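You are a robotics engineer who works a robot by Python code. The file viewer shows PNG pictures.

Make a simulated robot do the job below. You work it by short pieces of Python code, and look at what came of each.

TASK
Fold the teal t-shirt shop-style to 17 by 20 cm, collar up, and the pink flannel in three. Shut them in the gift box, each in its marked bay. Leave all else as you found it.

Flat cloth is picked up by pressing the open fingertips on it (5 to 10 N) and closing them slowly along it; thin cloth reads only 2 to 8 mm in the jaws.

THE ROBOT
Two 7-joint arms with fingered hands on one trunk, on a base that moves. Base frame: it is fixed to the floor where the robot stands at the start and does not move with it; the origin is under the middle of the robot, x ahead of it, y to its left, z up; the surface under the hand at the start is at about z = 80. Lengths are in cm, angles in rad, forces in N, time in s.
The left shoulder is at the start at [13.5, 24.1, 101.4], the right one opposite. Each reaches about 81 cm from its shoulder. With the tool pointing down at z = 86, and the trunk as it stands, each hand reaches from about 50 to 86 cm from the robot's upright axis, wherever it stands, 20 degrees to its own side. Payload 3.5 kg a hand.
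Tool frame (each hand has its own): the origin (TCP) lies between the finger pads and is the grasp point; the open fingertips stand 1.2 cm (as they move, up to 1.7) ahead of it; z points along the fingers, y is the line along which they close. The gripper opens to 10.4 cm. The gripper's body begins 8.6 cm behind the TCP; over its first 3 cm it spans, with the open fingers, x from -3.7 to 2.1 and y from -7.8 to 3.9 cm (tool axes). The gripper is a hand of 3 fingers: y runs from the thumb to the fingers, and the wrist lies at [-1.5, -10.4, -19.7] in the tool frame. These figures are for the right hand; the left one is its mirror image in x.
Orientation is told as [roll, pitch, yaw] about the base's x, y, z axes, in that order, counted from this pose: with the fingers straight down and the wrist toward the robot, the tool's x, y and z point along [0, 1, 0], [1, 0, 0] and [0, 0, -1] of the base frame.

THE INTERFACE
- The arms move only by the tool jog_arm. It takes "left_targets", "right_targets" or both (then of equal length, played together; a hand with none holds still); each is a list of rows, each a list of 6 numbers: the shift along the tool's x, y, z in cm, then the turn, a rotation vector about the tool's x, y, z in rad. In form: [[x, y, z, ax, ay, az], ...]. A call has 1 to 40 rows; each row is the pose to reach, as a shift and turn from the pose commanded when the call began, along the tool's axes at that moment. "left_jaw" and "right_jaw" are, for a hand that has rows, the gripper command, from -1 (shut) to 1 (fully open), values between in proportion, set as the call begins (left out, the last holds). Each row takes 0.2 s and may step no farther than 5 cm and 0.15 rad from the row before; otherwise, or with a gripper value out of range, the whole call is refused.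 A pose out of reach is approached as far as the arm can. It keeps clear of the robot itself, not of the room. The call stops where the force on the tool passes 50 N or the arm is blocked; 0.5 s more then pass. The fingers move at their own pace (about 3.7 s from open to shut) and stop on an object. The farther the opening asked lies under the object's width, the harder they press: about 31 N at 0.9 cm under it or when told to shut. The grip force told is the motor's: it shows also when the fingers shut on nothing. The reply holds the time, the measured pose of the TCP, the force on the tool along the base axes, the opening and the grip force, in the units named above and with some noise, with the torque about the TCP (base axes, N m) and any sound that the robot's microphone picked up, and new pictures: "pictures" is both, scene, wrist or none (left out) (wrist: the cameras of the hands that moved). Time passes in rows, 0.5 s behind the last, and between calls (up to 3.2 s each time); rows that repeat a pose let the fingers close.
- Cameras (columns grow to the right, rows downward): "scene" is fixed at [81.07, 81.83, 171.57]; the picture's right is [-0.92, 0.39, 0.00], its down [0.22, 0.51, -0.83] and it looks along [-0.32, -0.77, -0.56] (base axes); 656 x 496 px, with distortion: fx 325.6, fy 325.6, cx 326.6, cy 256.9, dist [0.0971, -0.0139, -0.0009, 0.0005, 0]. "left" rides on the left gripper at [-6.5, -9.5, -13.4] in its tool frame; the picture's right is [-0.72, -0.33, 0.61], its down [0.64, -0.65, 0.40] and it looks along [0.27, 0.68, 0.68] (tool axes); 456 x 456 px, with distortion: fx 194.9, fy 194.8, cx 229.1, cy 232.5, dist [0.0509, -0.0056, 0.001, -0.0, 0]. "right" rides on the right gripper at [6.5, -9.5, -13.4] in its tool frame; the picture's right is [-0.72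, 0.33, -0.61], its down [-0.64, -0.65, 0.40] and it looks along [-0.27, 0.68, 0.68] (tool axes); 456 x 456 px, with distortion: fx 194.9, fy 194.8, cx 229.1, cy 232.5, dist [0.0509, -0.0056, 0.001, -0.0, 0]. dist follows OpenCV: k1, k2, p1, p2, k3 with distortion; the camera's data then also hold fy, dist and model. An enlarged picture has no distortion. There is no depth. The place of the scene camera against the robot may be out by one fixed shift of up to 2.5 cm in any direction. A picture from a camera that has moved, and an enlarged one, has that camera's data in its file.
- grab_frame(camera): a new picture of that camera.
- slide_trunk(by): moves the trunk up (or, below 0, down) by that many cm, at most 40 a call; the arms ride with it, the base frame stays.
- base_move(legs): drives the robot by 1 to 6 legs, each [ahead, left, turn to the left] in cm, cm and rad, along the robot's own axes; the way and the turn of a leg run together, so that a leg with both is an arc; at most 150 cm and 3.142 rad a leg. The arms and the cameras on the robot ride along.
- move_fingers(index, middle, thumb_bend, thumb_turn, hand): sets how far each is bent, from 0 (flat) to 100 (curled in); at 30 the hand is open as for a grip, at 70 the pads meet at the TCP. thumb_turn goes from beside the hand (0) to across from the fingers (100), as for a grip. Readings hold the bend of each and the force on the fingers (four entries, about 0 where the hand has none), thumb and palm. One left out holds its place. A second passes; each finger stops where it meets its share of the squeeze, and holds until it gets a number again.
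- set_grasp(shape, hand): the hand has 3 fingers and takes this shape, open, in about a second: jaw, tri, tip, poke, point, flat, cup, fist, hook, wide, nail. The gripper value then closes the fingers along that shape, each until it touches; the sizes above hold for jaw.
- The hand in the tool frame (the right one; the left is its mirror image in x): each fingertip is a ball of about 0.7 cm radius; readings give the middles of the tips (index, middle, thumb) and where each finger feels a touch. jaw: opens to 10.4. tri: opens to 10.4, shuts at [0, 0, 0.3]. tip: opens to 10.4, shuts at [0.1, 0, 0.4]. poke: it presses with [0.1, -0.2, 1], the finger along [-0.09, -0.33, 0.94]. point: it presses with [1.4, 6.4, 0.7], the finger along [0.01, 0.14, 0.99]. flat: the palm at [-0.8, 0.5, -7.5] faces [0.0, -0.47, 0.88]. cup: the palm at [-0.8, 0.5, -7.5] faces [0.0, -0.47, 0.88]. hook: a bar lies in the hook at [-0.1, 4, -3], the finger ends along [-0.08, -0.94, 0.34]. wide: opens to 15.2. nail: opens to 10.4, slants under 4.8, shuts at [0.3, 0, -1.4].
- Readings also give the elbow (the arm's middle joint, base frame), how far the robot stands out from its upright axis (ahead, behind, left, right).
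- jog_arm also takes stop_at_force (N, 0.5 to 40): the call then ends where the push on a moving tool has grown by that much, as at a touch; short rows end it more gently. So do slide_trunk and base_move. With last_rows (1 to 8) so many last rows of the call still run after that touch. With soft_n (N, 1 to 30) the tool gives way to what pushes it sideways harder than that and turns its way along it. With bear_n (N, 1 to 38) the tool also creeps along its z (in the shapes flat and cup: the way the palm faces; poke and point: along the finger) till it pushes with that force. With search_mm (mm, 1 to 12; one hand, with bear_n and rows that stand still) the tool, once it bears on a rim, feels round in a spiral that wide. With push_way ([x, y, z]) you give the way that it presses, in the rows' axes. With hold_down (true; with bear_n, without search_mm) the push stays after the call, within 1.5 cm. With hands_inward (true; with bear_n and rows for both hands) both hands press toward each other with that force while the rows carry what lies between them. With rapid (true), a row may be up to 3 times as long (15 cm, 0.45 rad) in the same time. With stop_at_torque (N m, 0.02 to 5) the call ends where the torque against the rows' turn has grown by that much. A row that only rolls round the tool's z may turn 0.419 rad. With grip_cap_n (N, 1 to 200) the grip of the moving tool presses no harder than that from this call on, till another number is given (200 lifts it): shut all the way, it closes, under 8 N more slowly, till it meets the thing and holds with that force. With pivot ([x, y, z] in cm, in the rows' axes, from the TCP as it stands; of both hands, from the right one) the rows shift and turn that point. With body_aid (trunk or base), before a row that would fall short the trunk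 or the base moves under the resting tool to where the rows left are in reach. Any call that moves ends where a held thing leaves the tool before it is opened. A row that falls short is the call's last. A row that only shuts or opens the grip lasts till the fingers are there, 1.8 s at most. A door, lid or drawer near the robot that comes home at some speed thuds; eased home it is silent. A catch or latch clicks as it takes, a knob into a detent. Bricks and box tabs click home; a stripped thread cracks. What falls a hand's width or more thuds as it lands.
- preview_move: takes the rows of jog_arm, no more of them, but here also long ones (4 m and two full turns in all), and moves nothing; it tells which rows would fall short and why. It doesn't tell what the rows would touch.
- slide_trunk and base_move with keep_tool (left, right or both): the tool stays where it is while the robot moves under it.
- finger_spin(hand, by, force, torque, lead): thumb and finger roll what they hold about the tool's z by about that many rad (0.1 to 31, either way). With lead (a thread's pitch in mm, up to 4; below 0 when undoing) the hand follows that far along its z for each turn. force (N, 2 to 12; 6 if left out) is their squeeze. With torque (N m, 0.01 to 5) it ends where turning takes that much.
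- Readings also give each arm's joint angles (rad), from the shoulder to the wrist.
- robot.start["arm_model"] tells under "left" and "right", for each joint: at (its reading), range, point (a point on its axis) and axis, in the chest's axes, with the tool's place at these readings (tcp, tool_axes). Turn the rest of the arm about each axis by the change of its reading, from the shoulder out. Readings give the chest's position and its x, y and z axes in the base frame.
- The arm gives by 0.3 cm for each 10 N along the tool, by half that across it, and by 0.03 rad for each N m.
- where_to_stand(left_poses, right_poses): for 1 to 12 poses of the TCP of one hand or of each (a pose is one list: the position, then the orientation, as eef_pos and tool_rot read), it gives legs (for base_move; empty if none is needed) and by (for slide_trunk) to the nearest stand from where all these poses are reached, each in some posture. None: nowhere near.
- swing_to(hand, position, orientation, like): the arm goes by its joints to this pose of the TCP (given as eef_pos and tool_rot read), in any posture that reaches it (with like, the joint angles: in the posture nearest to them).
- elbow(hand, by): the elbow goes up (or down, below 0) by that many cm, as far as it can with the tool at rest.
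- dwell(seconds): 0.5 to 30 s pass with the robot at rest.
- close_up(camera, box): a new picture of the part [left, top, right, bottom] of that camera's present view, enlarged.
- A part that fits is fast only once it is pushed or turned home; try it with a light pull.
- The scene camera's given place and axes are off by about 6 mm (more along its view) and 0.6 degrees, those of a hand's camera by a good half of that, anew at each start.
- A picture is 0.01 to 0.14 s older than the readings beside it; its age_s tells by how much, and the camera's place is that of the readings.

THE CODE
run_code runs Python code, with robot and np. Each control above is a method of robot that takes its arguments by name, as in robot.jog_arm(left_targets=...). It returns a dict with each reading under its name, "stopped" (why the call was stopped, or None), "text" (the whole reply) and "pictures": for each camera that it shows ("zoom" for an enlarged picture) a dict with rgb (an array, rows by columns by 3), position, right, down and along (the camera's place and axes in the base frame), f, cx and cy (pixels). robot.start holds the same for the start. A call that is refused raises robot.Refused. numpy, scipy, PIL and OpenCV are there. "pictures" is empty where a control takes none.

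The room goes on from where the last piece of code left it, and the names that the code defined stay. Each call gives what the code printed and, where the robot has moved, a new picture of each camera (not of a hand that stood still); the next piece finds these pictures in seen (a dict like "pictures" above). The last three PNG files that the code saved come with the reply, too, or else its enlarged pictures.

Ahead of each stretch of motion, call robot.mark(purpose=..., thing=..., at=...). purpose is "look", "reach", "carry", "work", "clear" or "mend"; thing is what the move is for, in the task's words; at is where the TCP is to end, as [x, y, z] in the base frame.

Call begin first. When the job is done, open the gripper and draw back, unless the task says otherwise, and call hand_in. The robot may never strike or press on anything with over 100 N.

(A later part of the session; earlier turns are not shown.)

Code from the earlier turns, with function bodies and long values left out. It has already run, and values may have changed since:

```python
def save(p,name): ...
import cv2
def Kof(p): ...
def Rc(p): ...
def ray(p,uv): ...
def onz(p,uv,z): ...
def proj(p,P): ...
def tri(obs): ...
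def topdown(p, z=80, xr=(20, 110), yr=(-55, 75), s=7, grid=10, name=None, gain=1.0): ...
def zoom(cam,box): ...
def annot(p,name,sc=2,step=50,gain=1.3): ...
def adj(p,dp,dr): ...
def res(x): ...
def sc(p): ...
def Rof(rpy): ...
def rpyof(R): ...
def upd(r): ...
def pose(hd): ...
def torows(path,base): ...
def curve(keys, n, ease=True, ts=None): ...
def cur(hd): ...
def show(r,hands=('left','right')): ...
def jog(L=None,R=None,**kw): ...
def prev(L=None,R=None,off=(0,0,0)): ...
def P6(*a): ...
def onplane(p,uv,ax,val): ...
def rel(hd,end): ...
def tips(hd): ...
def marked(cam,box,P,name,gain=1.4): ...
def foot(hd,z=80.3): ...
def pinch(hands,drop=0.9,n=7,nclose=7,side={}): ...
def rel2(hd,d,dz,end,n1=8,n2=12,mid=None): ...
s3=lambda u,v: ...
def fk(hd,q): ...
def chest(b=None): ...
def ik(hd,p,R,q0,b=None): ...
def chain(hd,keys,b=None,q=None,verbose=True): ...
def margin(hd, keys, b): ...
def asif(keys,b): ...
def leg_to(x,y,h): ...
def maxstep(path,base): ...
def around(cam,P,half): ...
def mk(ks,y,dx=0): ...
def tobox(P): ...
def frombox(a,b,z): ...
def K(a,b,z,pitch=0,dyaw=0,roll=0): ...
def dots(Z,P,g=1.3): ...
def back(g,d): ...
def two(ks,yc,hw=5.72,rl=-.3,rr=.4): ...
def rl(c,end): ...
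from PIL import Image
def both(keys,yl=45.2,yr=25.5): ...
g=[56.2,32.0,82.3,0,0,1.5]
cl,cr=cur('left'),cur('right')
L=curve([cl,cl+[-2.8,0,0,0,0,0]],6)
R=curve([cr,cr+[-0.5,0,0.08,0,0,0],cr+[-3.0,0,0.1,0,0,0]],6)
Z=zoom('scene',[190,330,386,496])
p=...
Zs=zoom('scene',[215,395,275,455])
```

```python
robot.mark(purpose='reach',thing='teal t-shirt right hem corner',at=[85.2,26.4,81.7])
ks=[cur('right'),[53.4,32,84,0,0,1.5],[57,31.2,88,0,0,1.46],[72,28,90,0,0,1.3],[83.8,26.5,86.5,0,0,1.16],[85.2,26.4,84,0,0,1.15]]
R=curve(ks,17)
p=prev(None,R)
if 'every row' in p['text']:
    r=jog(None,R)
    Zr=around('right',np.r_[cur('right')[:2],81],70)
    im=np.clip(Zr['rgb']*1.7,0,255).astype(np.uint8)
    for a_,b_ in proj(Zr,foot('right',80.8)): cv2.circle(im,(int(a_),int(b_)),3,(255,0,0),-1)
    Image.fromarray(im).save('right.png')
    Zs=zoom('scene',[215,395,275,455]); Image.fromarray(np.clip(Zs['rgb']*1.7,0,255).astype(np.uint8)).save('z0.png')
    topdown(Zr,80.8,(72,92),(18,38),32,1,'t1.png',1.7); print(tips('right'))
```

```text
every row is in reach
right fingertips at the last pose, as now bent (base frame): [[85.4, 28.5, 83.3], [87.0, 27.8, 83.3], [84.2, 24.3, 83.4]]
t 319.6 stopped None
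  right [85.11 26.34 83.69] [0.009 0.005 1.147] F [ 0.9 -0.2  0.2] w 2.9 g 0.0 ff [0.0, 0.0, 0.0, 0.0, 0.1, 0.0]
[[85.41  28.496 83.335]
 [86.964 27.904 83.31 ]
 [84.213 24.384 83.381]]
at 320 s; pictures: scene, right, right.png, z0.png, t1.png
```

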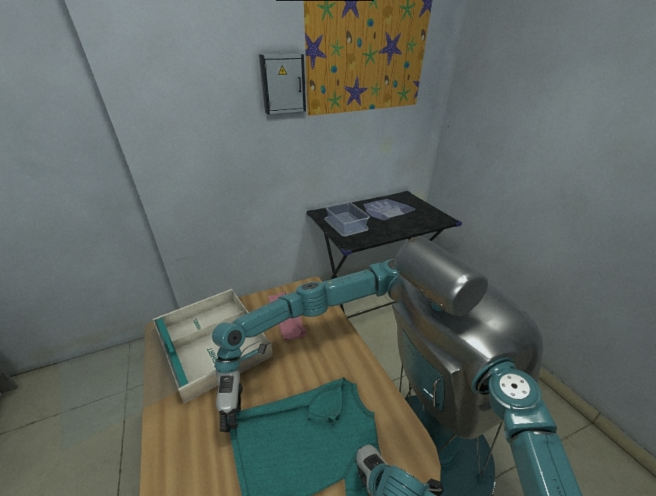

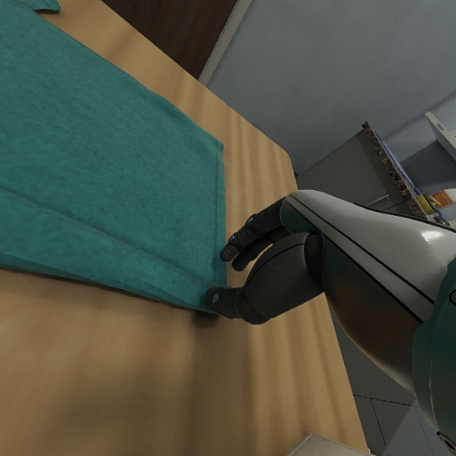

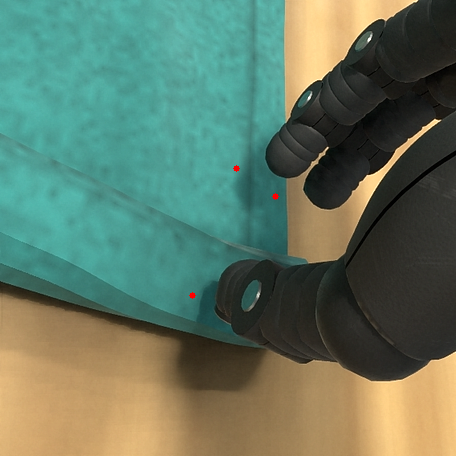

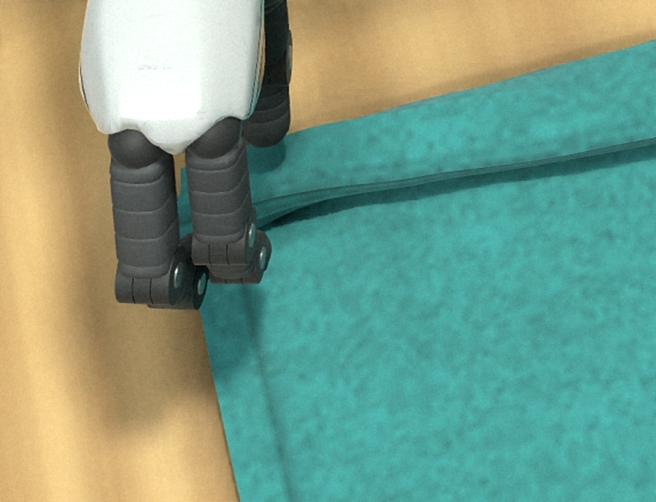

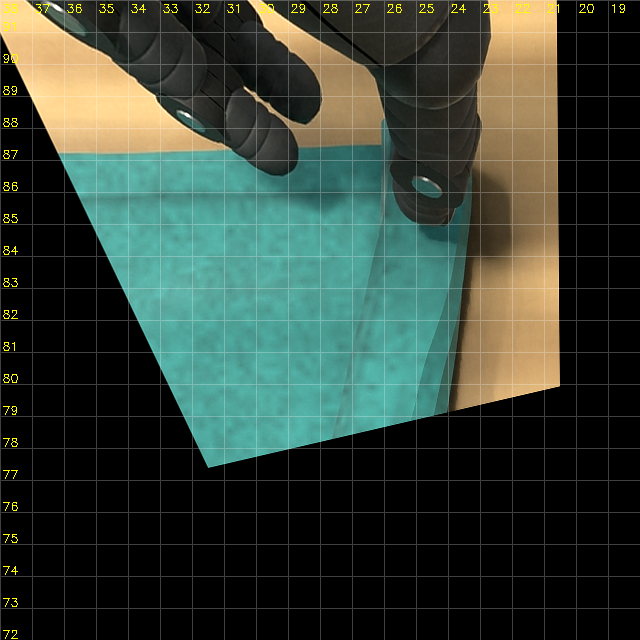

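```python
R=curve([cur('right'),[85.4,26.45,82.3,0,-0.05,1.17]],3,ease=False)
r=jog(None,R)
r=upd(robot.jog_arm(right_targets=[[0,0,z,0,0,0] for z in (0.3,0.55,0.65,0.65)],bear_n=3)); show(r,['right'])
print(tips('right'))
Zr=around('right',np.r_[cur('right')[:2],81],60);Image.fromarray(np.clip(Zr['rgb']*1.8,0,255).astype(np.uint8)).save('right.png')
Zs=zoom('scene',[215,395,275,455]); Image.fromarray(np.clip(Zs['rgb']*1.7,0,255).astype(np.uint8)).save('z0.png')
```

```text
t 320.9 stopped None
  right [85.45 26.36 82.3 ] [-0.009 -0.054  1.166] F [ 0.   0.  -0.1] w 2.9 g 0.2 ff [0.1, 0.0, 0.0, 0.0, 0.0, 0.0]
t 321.8 stopped None
  right [85.41 26.49 81.58] [-0.009 -0.054  1.168] F [-0.5 -0.8  4.9] w 2.9 g 0.1 ff [0.0, 0.0, 0.1, 0.1, 0.0, 0.0]
[[85.677 28.665 81.338]
 [87.244 28.106 81.348]
 [84.569 24.534 81.144]]
at 322 s; pictures: scene, right, right.png, z0.png
```

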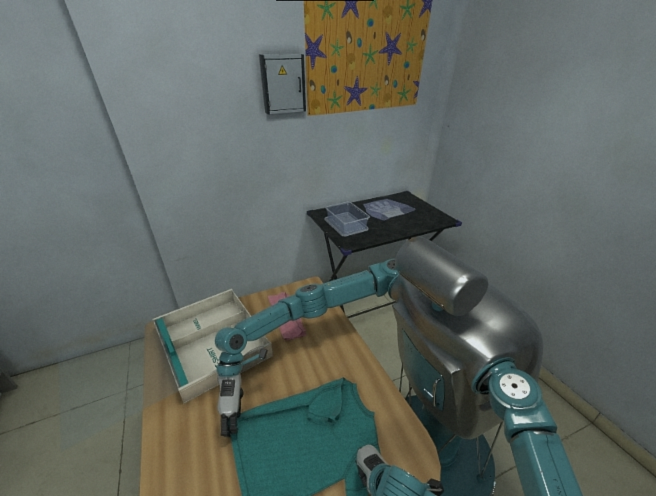

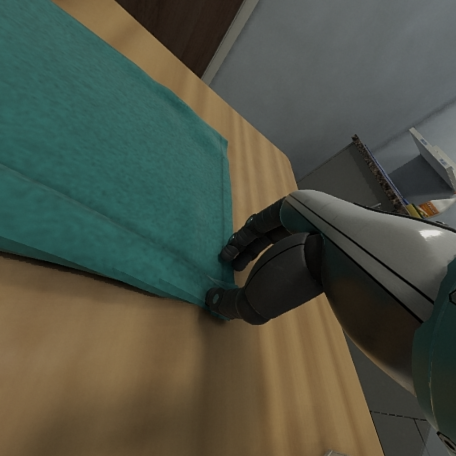

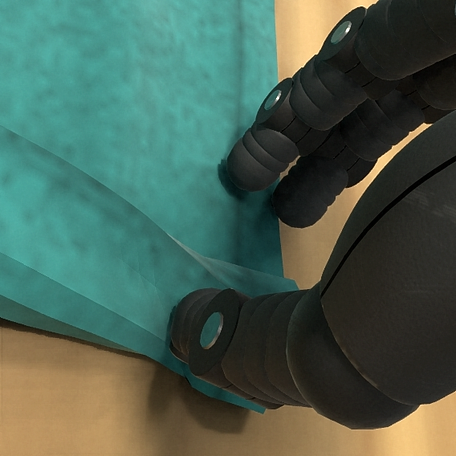

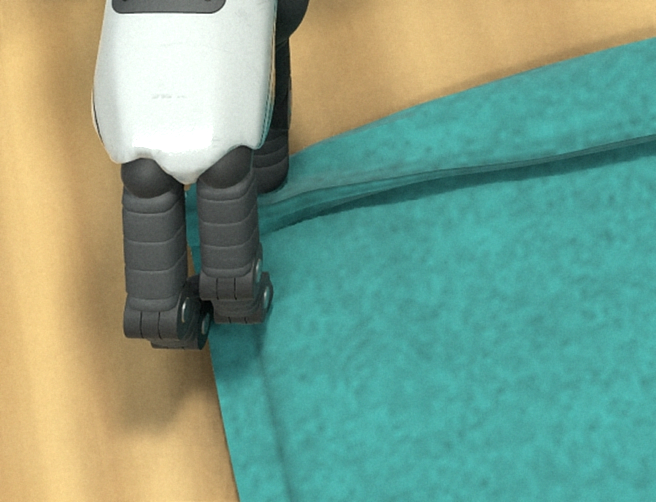

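```python
robot.mark(purpose='reach',thing='teal t-shirt right hem corner',at=[84.9,25.2,81.6])
rows=[[0,-1.4*min(1,i/6),0,0,0,0] for i in range(1,10)]
r=upd(robot.jog_arm(right_targets=rows,bear_n=3,right_jaw=-1)); show(r,['right']); print(tips('right'))
Zr=around('right',np.r_[cur('right')[:2],81],60);Image.fromarray(np.clip(Zr['rgb']*1.8,0,255).astype(np.uint8)).save('right.png')
Zs=zoom('scene',[215,395,275,455]); Image.fromarray(np.clip(Zs['rgb']*1.7,0,255).astype(np.uint8)).save('z0.png')
```

```text
t 324.0 stopped None
  right [84.91 25.23 81.56] [-0.009 -0.056  1.168] F [0.5 0.6 3.3] w 0.0 g 31.0 ff [0.0, 0.1, 0.0, 0.0, 0.1, 0.0]
[[84.297 25.444 81.261]
 [85.909 24.809 81.129]
 [84.73  24.496 81.289]]
at 324 s; pictures: scene, right, right.png, z0.png
```

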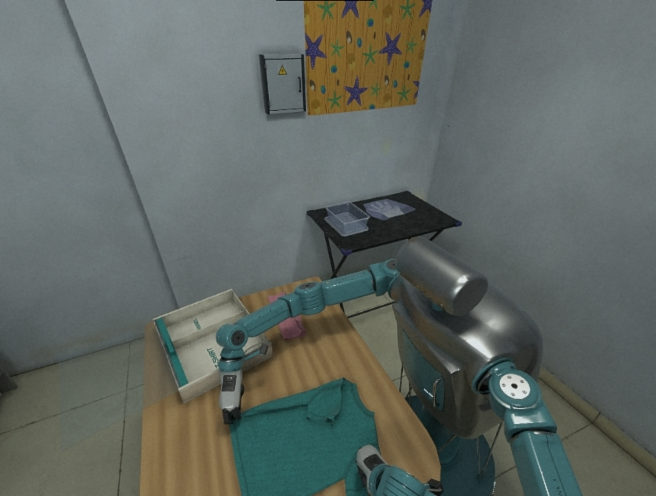

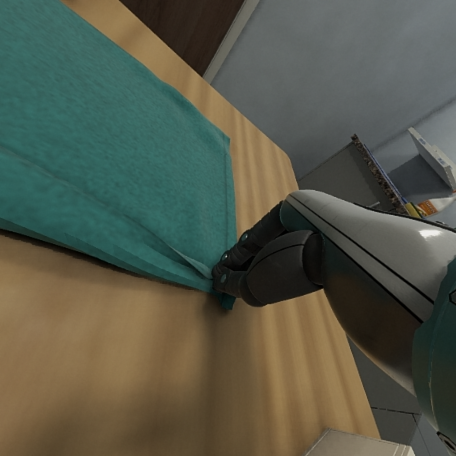

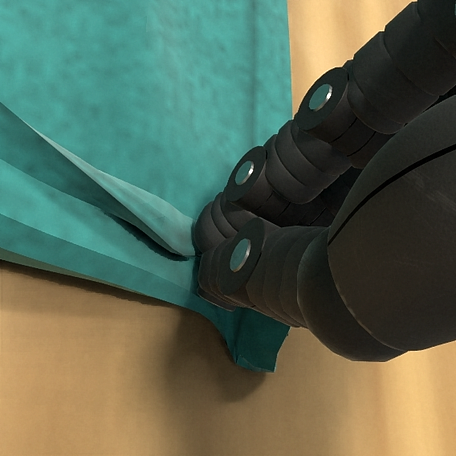

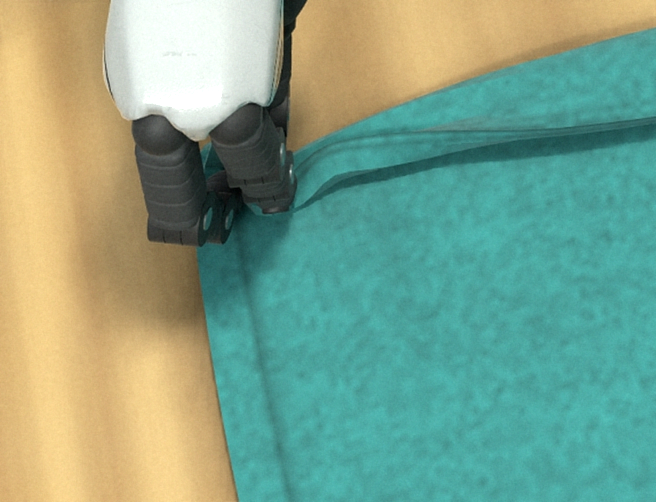

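```python
robot.mark(purpose='work',thing='teal t-shirt right side',at=[84.6,32.7,82.5])
R=curve([cur('right'),[84.9,25.8,83.2,0,0,1.17],[84.8,28.8,84.4,0,0.1,1.17],[84.6,32.6,82.7,0,0.15,1.17]],10)
p=prev(None,R)
if 'every row' in p['text']:
    r=jog(None,R)
    Zr=zoom('right',[0,130,300,430]);Image.fromarray(np.clip(Zr['rgb']*1.8,0,255).astype(np.uint8)).save('right.png')
    Z=zoom('scene',[190,330,386,496]); topdown(sc(Z),80.8,(40,100),(5,65),12,5,'t0.png',1.5);
    topdown(Zr,80.8,(72,92),(22,42),32,1,'t1.png',1.7)
```

```text
right hand would fall short: row 6, 7, 8, 9, 10 (row 6: the arm is stretched; short by 1.1 cm and 0.017 rad; the last pose is in reach with the trunk moved by -5.0 cm; with body_aid the robot looks for a place from which the rows are in reach)
right fingertips at the last pose, as now bent (base frame): [[83.9, 32.6, 82.2], [85.5, 32.0, 82.1], [84.2, 31.8, 82.3]]
at 324 s; pictures: scene
```

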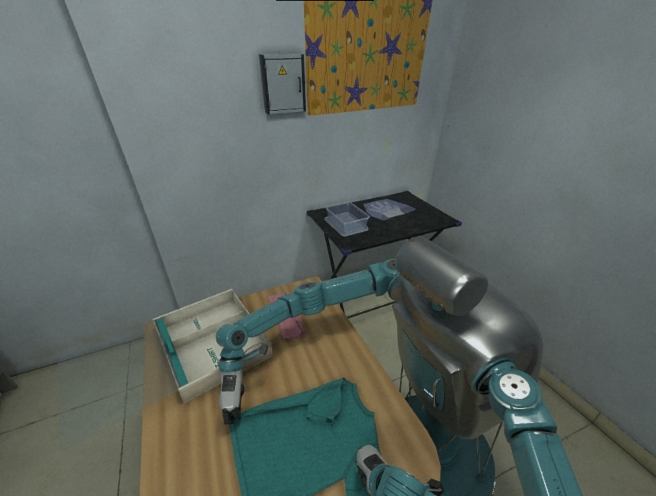

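```python
R=curve([cur('right'),[84.9,25.8,83.2,0,-0.06,1.17],[84.8,28.8,84.4,0,-0.08,1.17],[84.6,32.6,82.7,0,-0.1,1.17]],10)
p=prev(None,R)
if 'every row' in p['text']:
    r=jog(None,R)
    Zr=zoom('right',[0,130,300,430]);Image.fromarray(np.clip(Zr['rgb']*1.8,0,255).astype(np.uint8)).save('right.png')
    Z=zoom('scene',[190,330,386,496]); topdown(sc(Z),80.8,(40,100),(5,65),12,5,'t0.png',1.5);
    topdown(Zr,80.8,(72,92),(22,42),32,1,'t1.png',1.7)
```

```text
every row is in reach
right fingertips at the last pose, as now bent (base frame): [[84.0, 32.7, 82.2], [85.6, 32.1, 82.1], [84.3, 31.8, 82.1]]
t 326.6 stopped None
  right [84.55 32.53 82.51] [ 0.002 -0.094  1.176] F [ 0.2 -0.2  0.3] w 0.0 g 30.8 ff [0.0, 0.0, 0.0, 0.0, 0.0, 0.0]
at 327 s; pictures: scene, right, right.png, t0.png, t1.png
```

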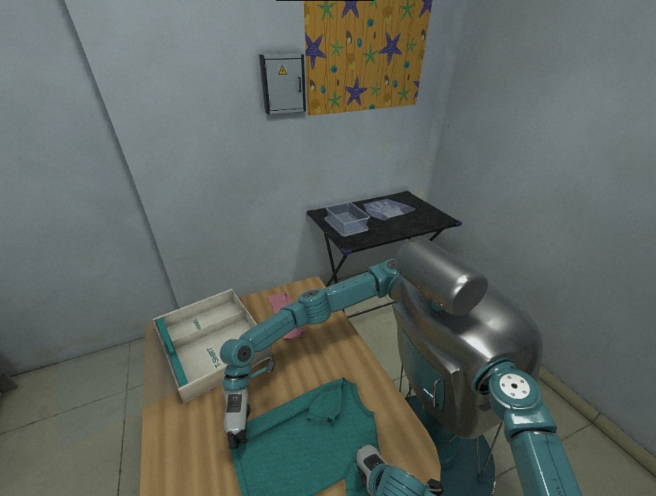

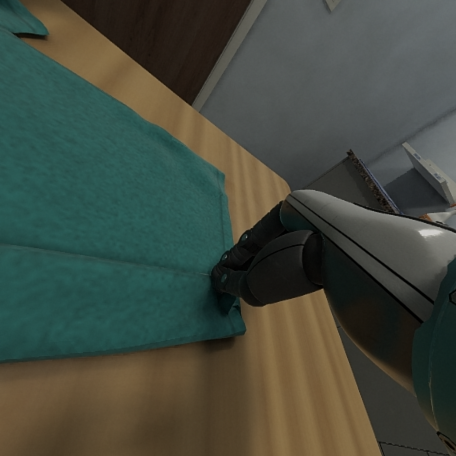

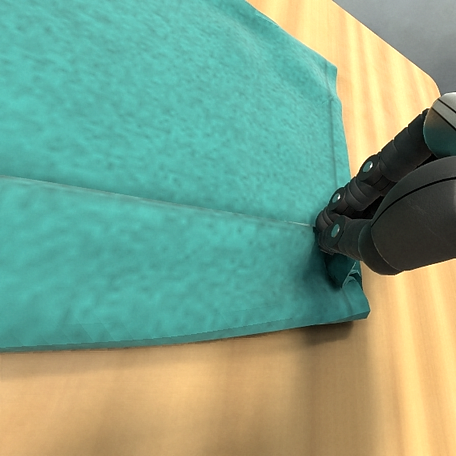

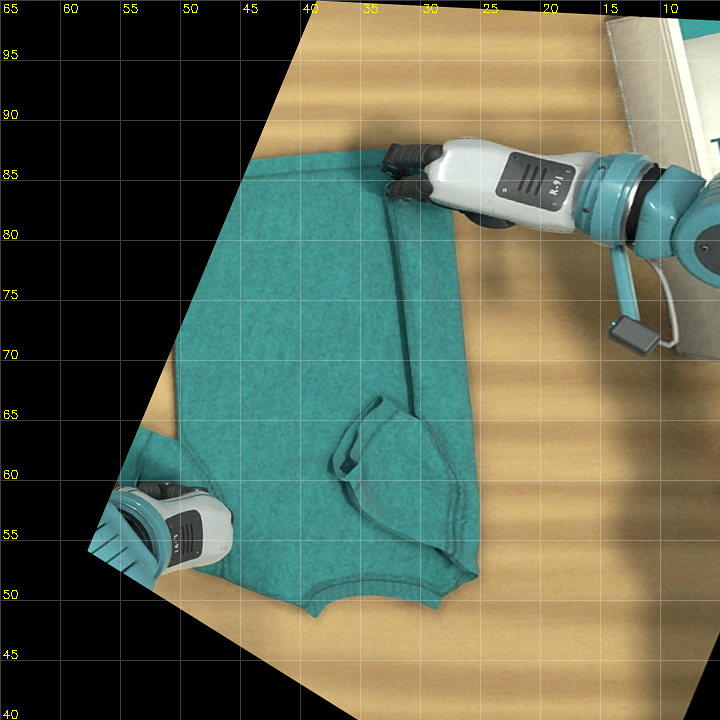

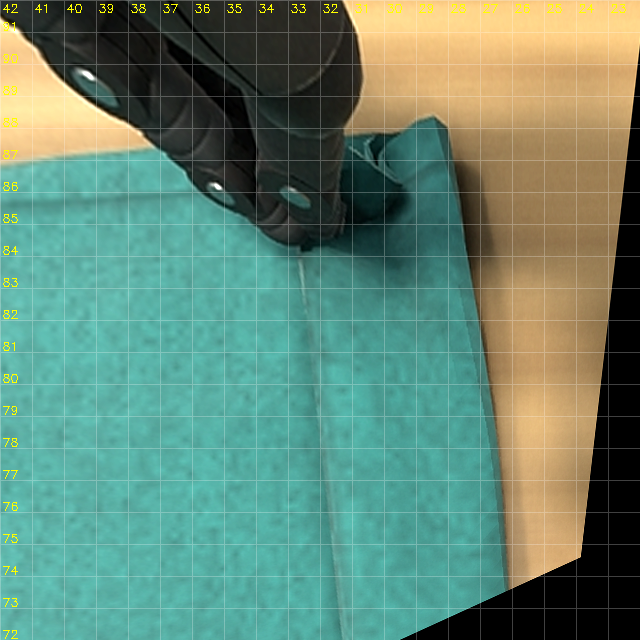

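```python
robot.mark(purpose='clear',thing='teal t-shirt right side',at=[66,15,93])
R=curve([cur('right'),[84.7,32.8,82.5,0,-0.1,1.17],[85.3,35.3,82.4,0,-0.16,1.12],[85.3,36.3,84.5,0,-0.2,1.08],[82,33,90,0,-0.15,1.0],[72,22,94,0,0,0.75],[65,15,94,0,0.1,0.5]],22,ts=[0,3,7,9,12,17,22],ease=False)
p=prev(None,R)
if 'every row' in p['text']:
    r=jog(None,R,right_jaw=-0.45)
    Z=zoom('scene',[190,330,386,496]); topdown(sc(Z),80.8,(40,100),(5,65),12,5,'t0.png',1.5);
    q=robot.grab_frame(camera='right')['pictures']['right']; topdown(q,80.6,(40,100),(5,65),12,5,'right.png',1.6)
    Zs=zoom('scene',[215,405,285,475]); Image.fromarray(np.clip(Zs['rgb']*1.7,0,255).astype(np.uint8)).save('z0.png')
```

```text
every row is in reach
right fingertips at the last pose, as now bent (base frame): [[64.5, 15.4, 93.7], [65.4, 14.0, 93.5], [64.4, 14.6, 93.7]]
t 331.4 stopped None
  right [64.98 15.05 93.89] [0.005 0.094 0.496] F [ 0.6 -0.3 -0.2] w 2.69 g 0.1 ff [0.1, 0.0, 0.0, 0.0, 0.1, 0.0]
at 331 s; pictures: scene, right, t0.png, right.png, z0.png
```

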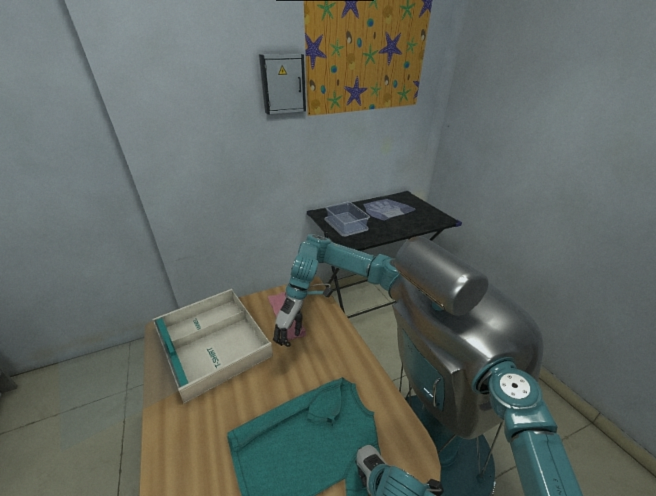

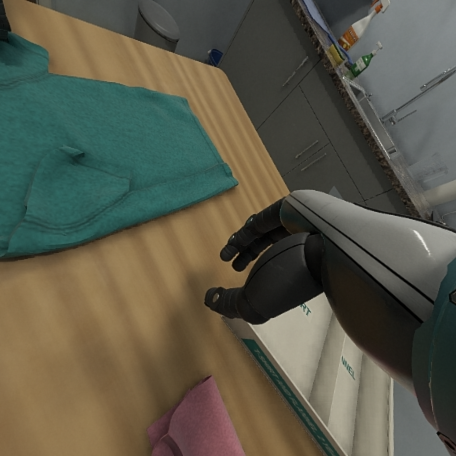

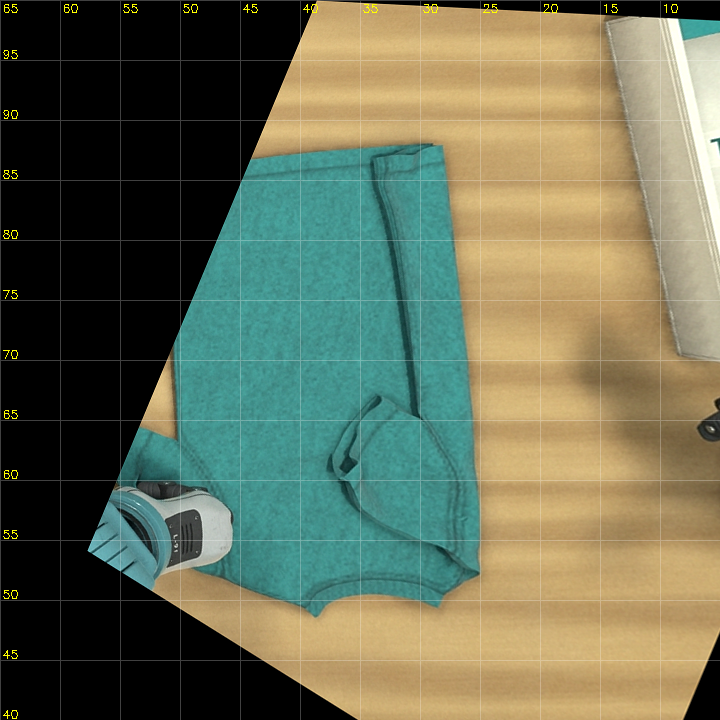

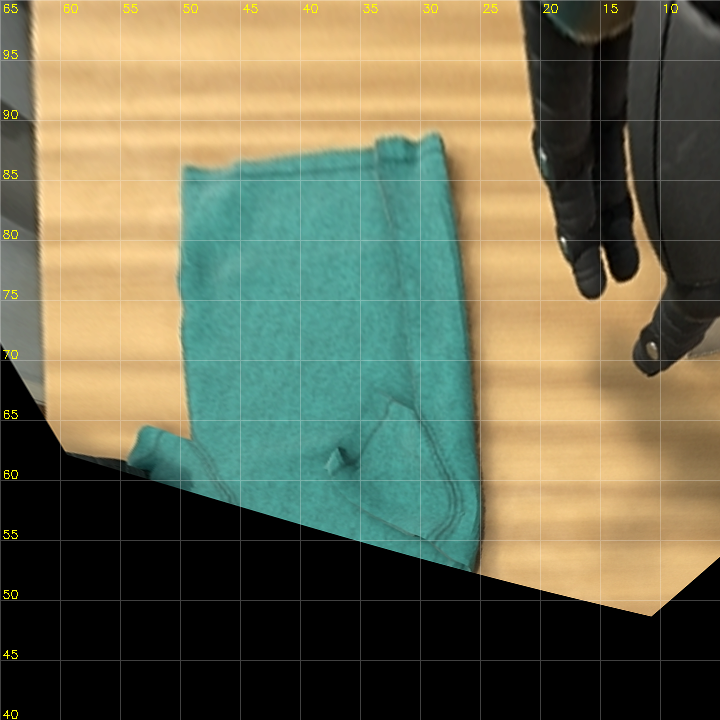

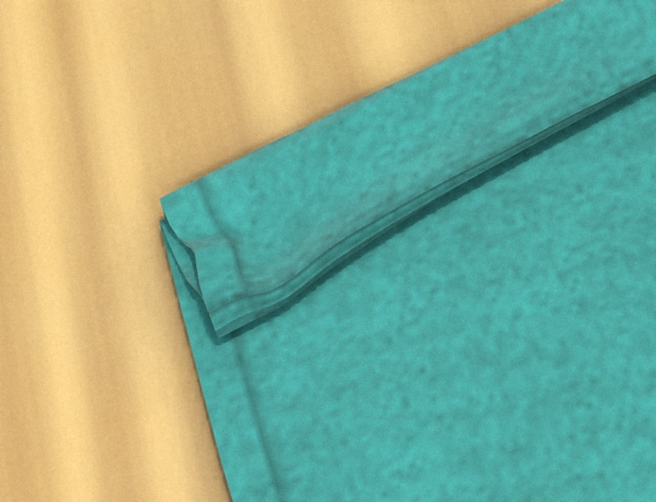

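```python
robot.mark(purpose='work',thing='teal t-shirt left side',at=[59.3,32.5,84.3])
kL=[[58.6,51.6,85.0,0,0.08,-1.53],[58.8,47,88.2,0,0.22,-1.53],[59.0,41.3,89.1,0,0.38,-1.51],[59.2,35.8,87.2,0,0.5,-1.48],[59.3,32.7,84.3,0,0.55,-1.46]]
L=curve([cur('left')]+kL,17,ts=[0,3,6,9,12,16],ease=False)
L2=curve([kL[-1],[59.4,31.8,84.2,0,0.52,-1.46],[59.6,28.7,83.9,0,0.36,-1.46],[59.9,25.7,83.8,0,0.2,-1.46],[60.5,25,86.3,0,0.15,-1.44],[66,31,91,0,0.1,-1.35]],17,ts=[0,3,7,11,13,17],ease=False)
p=prev(L+L2,None)
if 'every row' in p['text']:
    r=jog(L,None)
    Zl=zoom('left',[166,170,426,430]); Image.fromarray(np.clip(Zl['rgb']*1.5,0,255).astype(np.uint8)).save('z1.png')
    topdown(Zl,81.0,(44,76),(24,52),22,2,'t1.png',1.4)
    Z=zoom('scene',[190,330,386,496]); topdown(sc(Z),80.8,(40,100),(5,65),12,5,'t0.png',1.5);
```

```text
every row is in reach
left fingertips at the last pose, as now bent (base frame): [[65.4, 30.9, 90.7], [67.1, 30.8, 90.5], [66.1, 31.6, 90.8]]
t 335.3 stopped None
  left [59.31 32.7  84.34] [ 0.     0.55  -1.459] F [-0.6 -1.8 -0.2] w 0.0 g 3.2 ff [0.0, 0.0, 0.0, 0.0, 0.1, 0.0]
at 335 s; pictures: scene, left, z1.png, t1.png, t0.png
```

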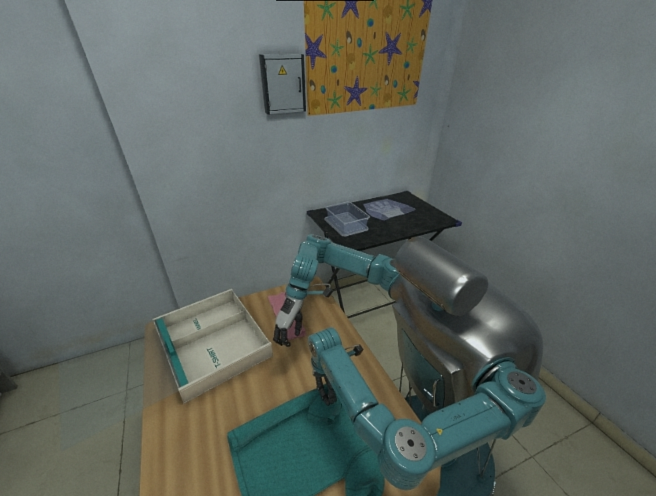

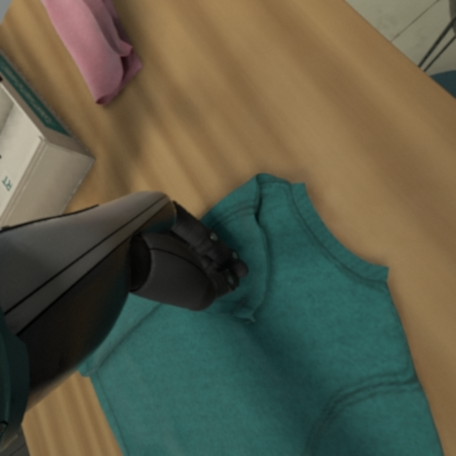

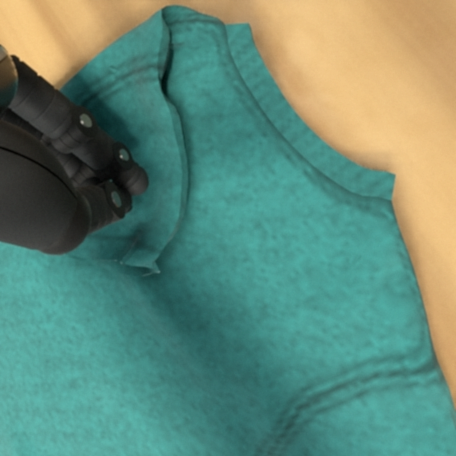

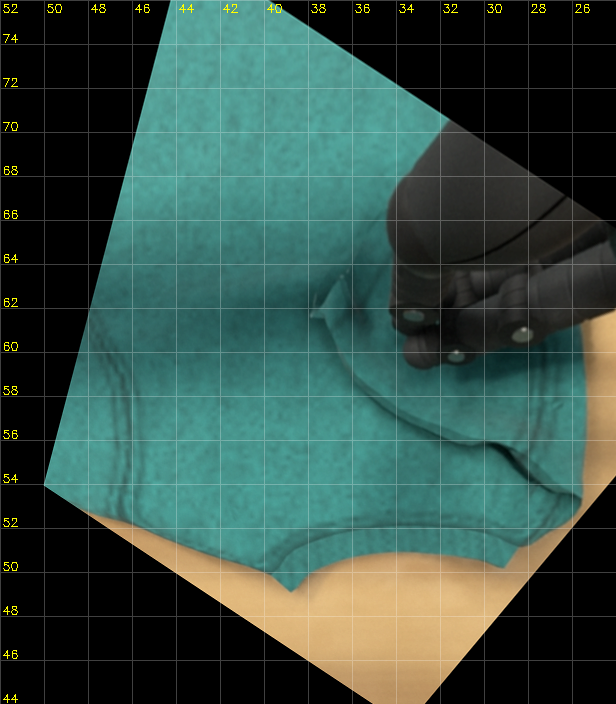

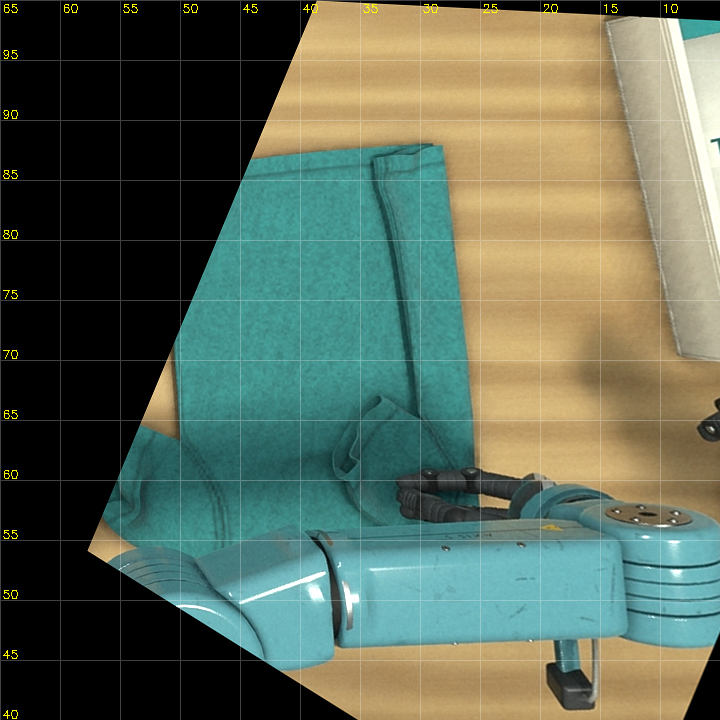

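```python
robot.mark(purpose='mend',thing='teal t-shirt left sleeve',at=[59,52.5,85.5])
L=curve([cur('left'),[59.3,35,87.5,0,0.48,-1.47],[59.2,44,89,0,0.22,-1.5],[59.0,52.5,86,0,0,-1.53]],12)
p=prev(L,None)
if 'every row' in p['text']:
    r=jog(L,None,left_jaw=-0.45)
    Zl=around('left',np.array([59,53,80.5]),75)
    im=np.clip(Zl['rgb']*1.5,0,255).astype(np.uint8)
    for a_,b_ in proj(Zl,foot('left',80.5)): cv2.circle(im,(int(a_),int(b_)),3,(255,0,0),-1)
    Image.fromarray(im).save('z1.png')
    topdown(Zl,80.6,(48,70),(40,62),30,1,'t1.png',1.4)
```

```text
every row is in reach
left fingertips at the last pose, as now bent (base frame): [[58.2, 52.2, 85.6], [60.2, 52.0, 85.5], [59.2, 52.7, 86.0]]
t 338.1 stopped None
  left [58.96 52.5  85.92] [-0.004 -0.005 -1.527] F [-0.1 -0.4 -0.2] w 2.9 g 0.1 ff [0.1, 0.1, 0.0, 0.0, 0.1, 0.0]
at 338 s; pictures: scene, left, z1.png, t1.png
```

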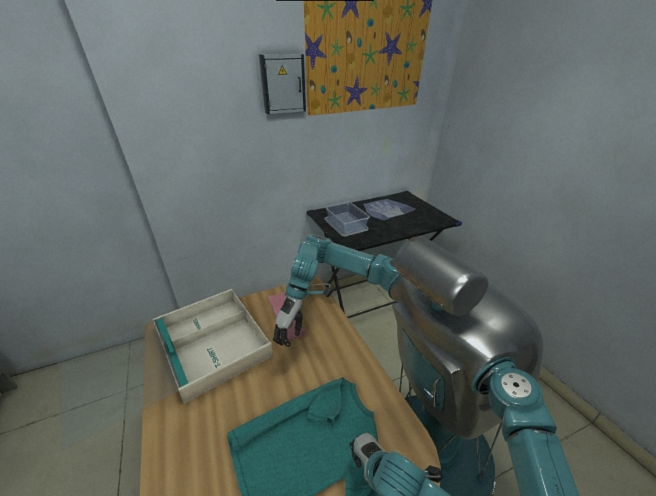

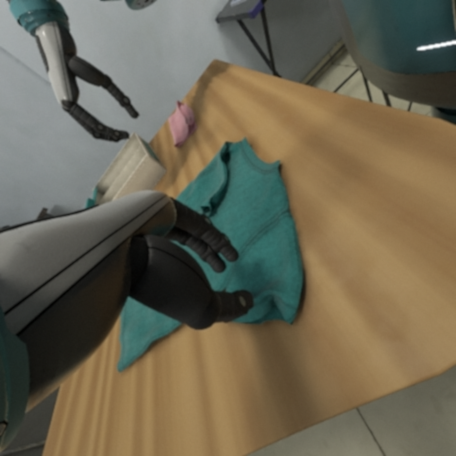

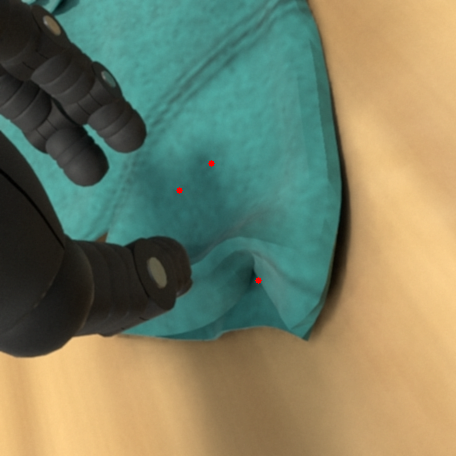

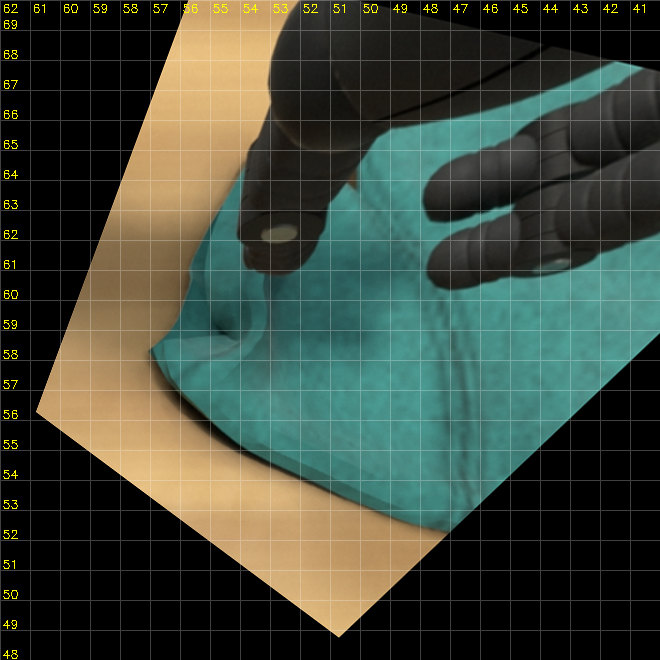

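```python
L=curve([cur('left'),[59.3,52.8,82.3,0,0,-1.53]],4)
r=jog(L,None,left_jaw=-0.33)
r=upd(robot.jog_arm(left_targets=[[0,0,z,0,0,0] for z in (0.45,0.8,0.95,0.95,0.95)],bear_n=8)); show(r,['left']); print(tips('left'))
rows=[[0,1.6*min(1,i/7),0,0,0,0] for i in range(1,10)]
r=upd(robot.jog_arm(left_targets=rows,bear_n=8,left_jaw=-1)); show(r,['left']); print(tips('left'), r['left_fingertips'])
Zl=around('left',np.r_[cur('left')[:2],81],65);Image.fromarray(np.clip(Zl['rgb']*1.5,0,255).astype(np.uint8)).save('left.png')
```

```text
t 339.3 stopped None
  left [59.3  52.76 82.35] [ 0.002  0.005 -1.536] F [-0.1 -0.4 -0.2] w 3.39 g 0.0 ff [0.1, 0.0, 0.0, 0.1, 0.0, 0.0]
t 340.9 stopped None
  left [59.37 52.75 81.26] [ 0.005 -0.002 -1.536] F [-1.  -0.4  9. ] w 3.36 g 0.0 ff [0.0, 0.1, 0.1, 0.0, 0.0, 0.0]
[[58.866 50.34  80.852]
 [60.448 50.295 80.89 ]
 [59.325 55.249 80.945]]
t 343.2 stopped None
  left [59.44 51.1  81.27] [ 0.007  0.002 -1.536] F [ 0.2 -0.5  7.9] w 0.0 g 30.7 ff [0.0, 0.1, 0.0, 0.0, 0.1, 0.0]
[[58.834 50.759 80.915]
 [60.544 51.089 80.868]
 [59.436 52.131 80.942]] [[-0.62, 0.32, 0.35], [1.1, 0.05, 0.41], [0.03, -1.03, 0.33]]
at 343 s; pictures: scene, left, left.png
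```

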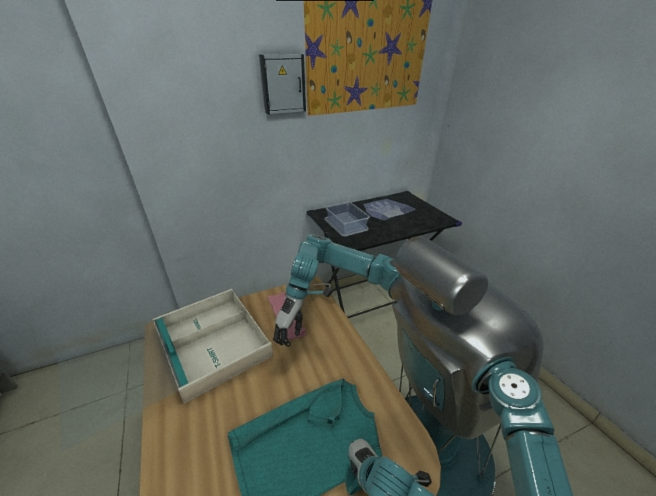

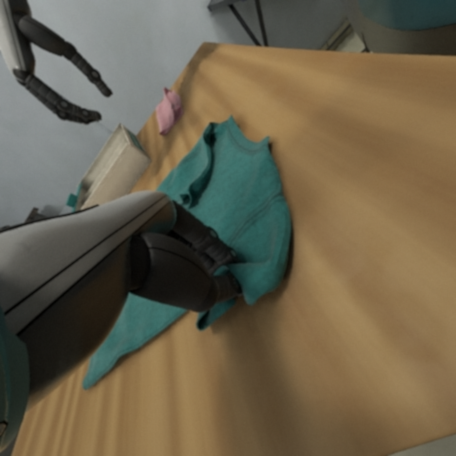

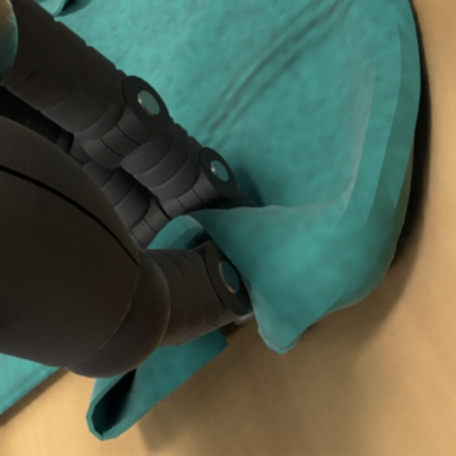

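```python
robot.mark(purpose='work',thing='teal t-shirt left side',at=[60,34.9,84.2])
kL=[[59.4,50.7,83.2,0,0.03,-1.53],[59.5,49,85.7,0,0.12,-1.53],[59.6,45.6,87.6,0,0.25,-1.53],[59.8,41.5,88.0,0,0.38,-1.51],[59.9,37.4,86.6,0,0.5,-1.48],[60,34.9,84.2,0,0.55,-1.46]]
L=curve([cur('left')]+kL,17,ts=[0,2,4.3,7,9.6,12.5,16],ease=False)
p=prev(L,None)
if 'every row' in p['text']:
    r=jog(L,None)
    Zl=zoom('left',[166,170,426,430]); Image.fromarray(np.clip(Zl['rgb']*1.5,0,255).astype(np.uint8)).save('z1.png')
    topdown(Zl,81.0,(44,76),(24,52),22,2,'t1.png',1.4)
    Z=zoom('scene',[190,330,386,496]); topdown(sc(Z),80.8,(40,100),(5,65),12,5,'t0.png',1.5);
```

```text
every row is in reach
left fingertips at the last pose, as now bent (base frame): [[59.4, 34.9, 83.3], [61.1, 35.3, 83.4], [59.9, 35.9, 84.0]]
t 347.4 stopped None
  left [60.04 35.01 83.78] [ 0.     0.548 -1.457] F [-0.4 -1.1  0.2] w 0.0 g 31.3 ff [0.0, 0.0, 0.0, 0.0, 0.0, 0.0]
at 347 s; pictures: scene, left, z1.png, t1.png, t0.png
```

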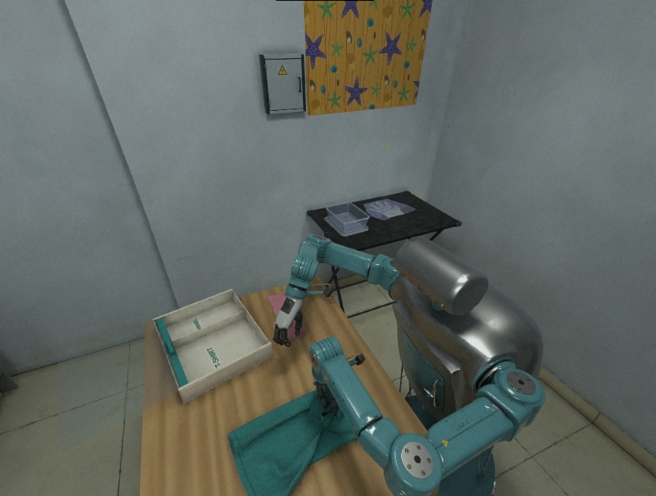

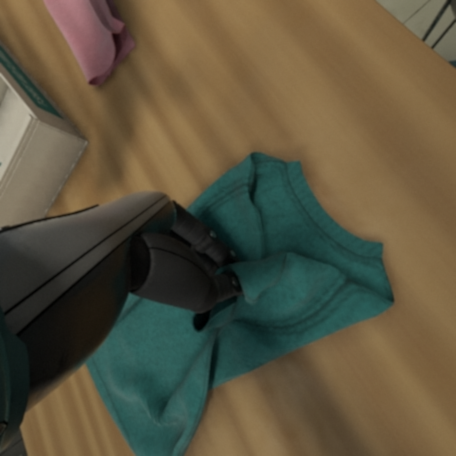

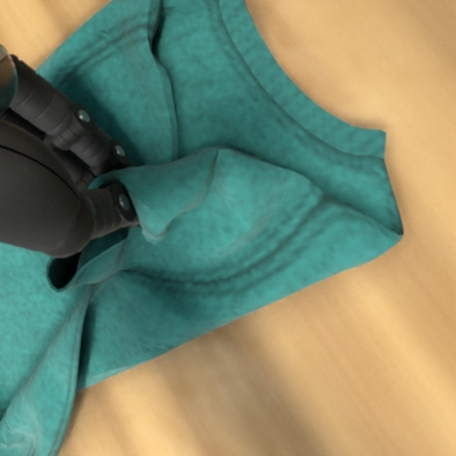

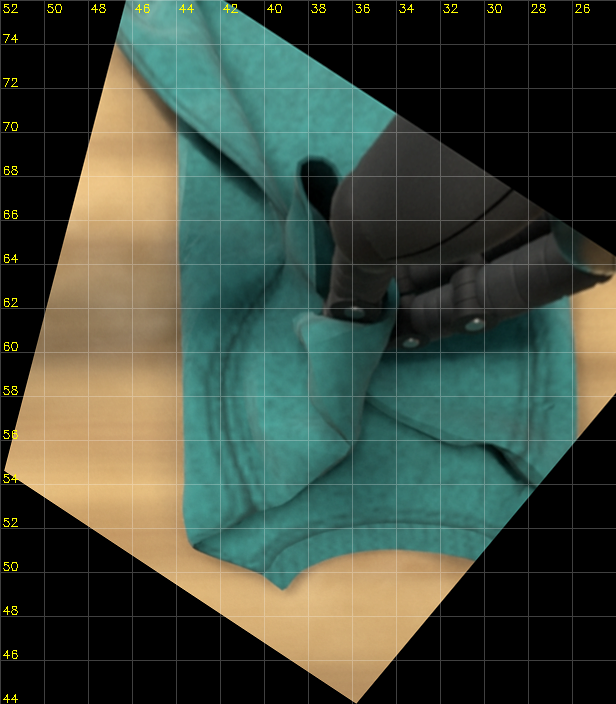

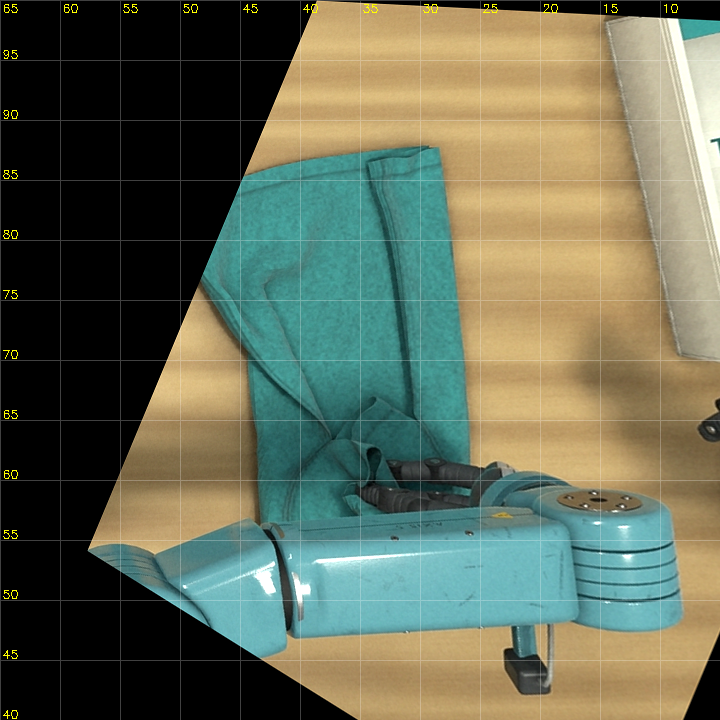

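```python
L=curve([cur('left'),[60.1,33.4,83.9,0,0.55,-1.46]],3,ease=False)
r=jog(L,None)
Zl=zoom('left',[166,170,426,430]); topdown(Zl,81.0,(44,76),(24,52),22,2,'t1.png',1.4)
Z=zoom('scene',[190,330,386,496]); topdown(sc(Z),80.8,(40,100),(5,65),12,5,'t0.png',1.5);
```

```text
t 348.5 stopped None
  left [60.11 33.36 83.89] [ 0.     0.548 -1.457] F [-0.4 -1.1 -0.4] w 0.0 g 31.1 ff [0.1, 0.0, 0.0, 0.0, 0.0, 0.0]
at 349 s; pictures: scene, left, t1.png, t0.png
```

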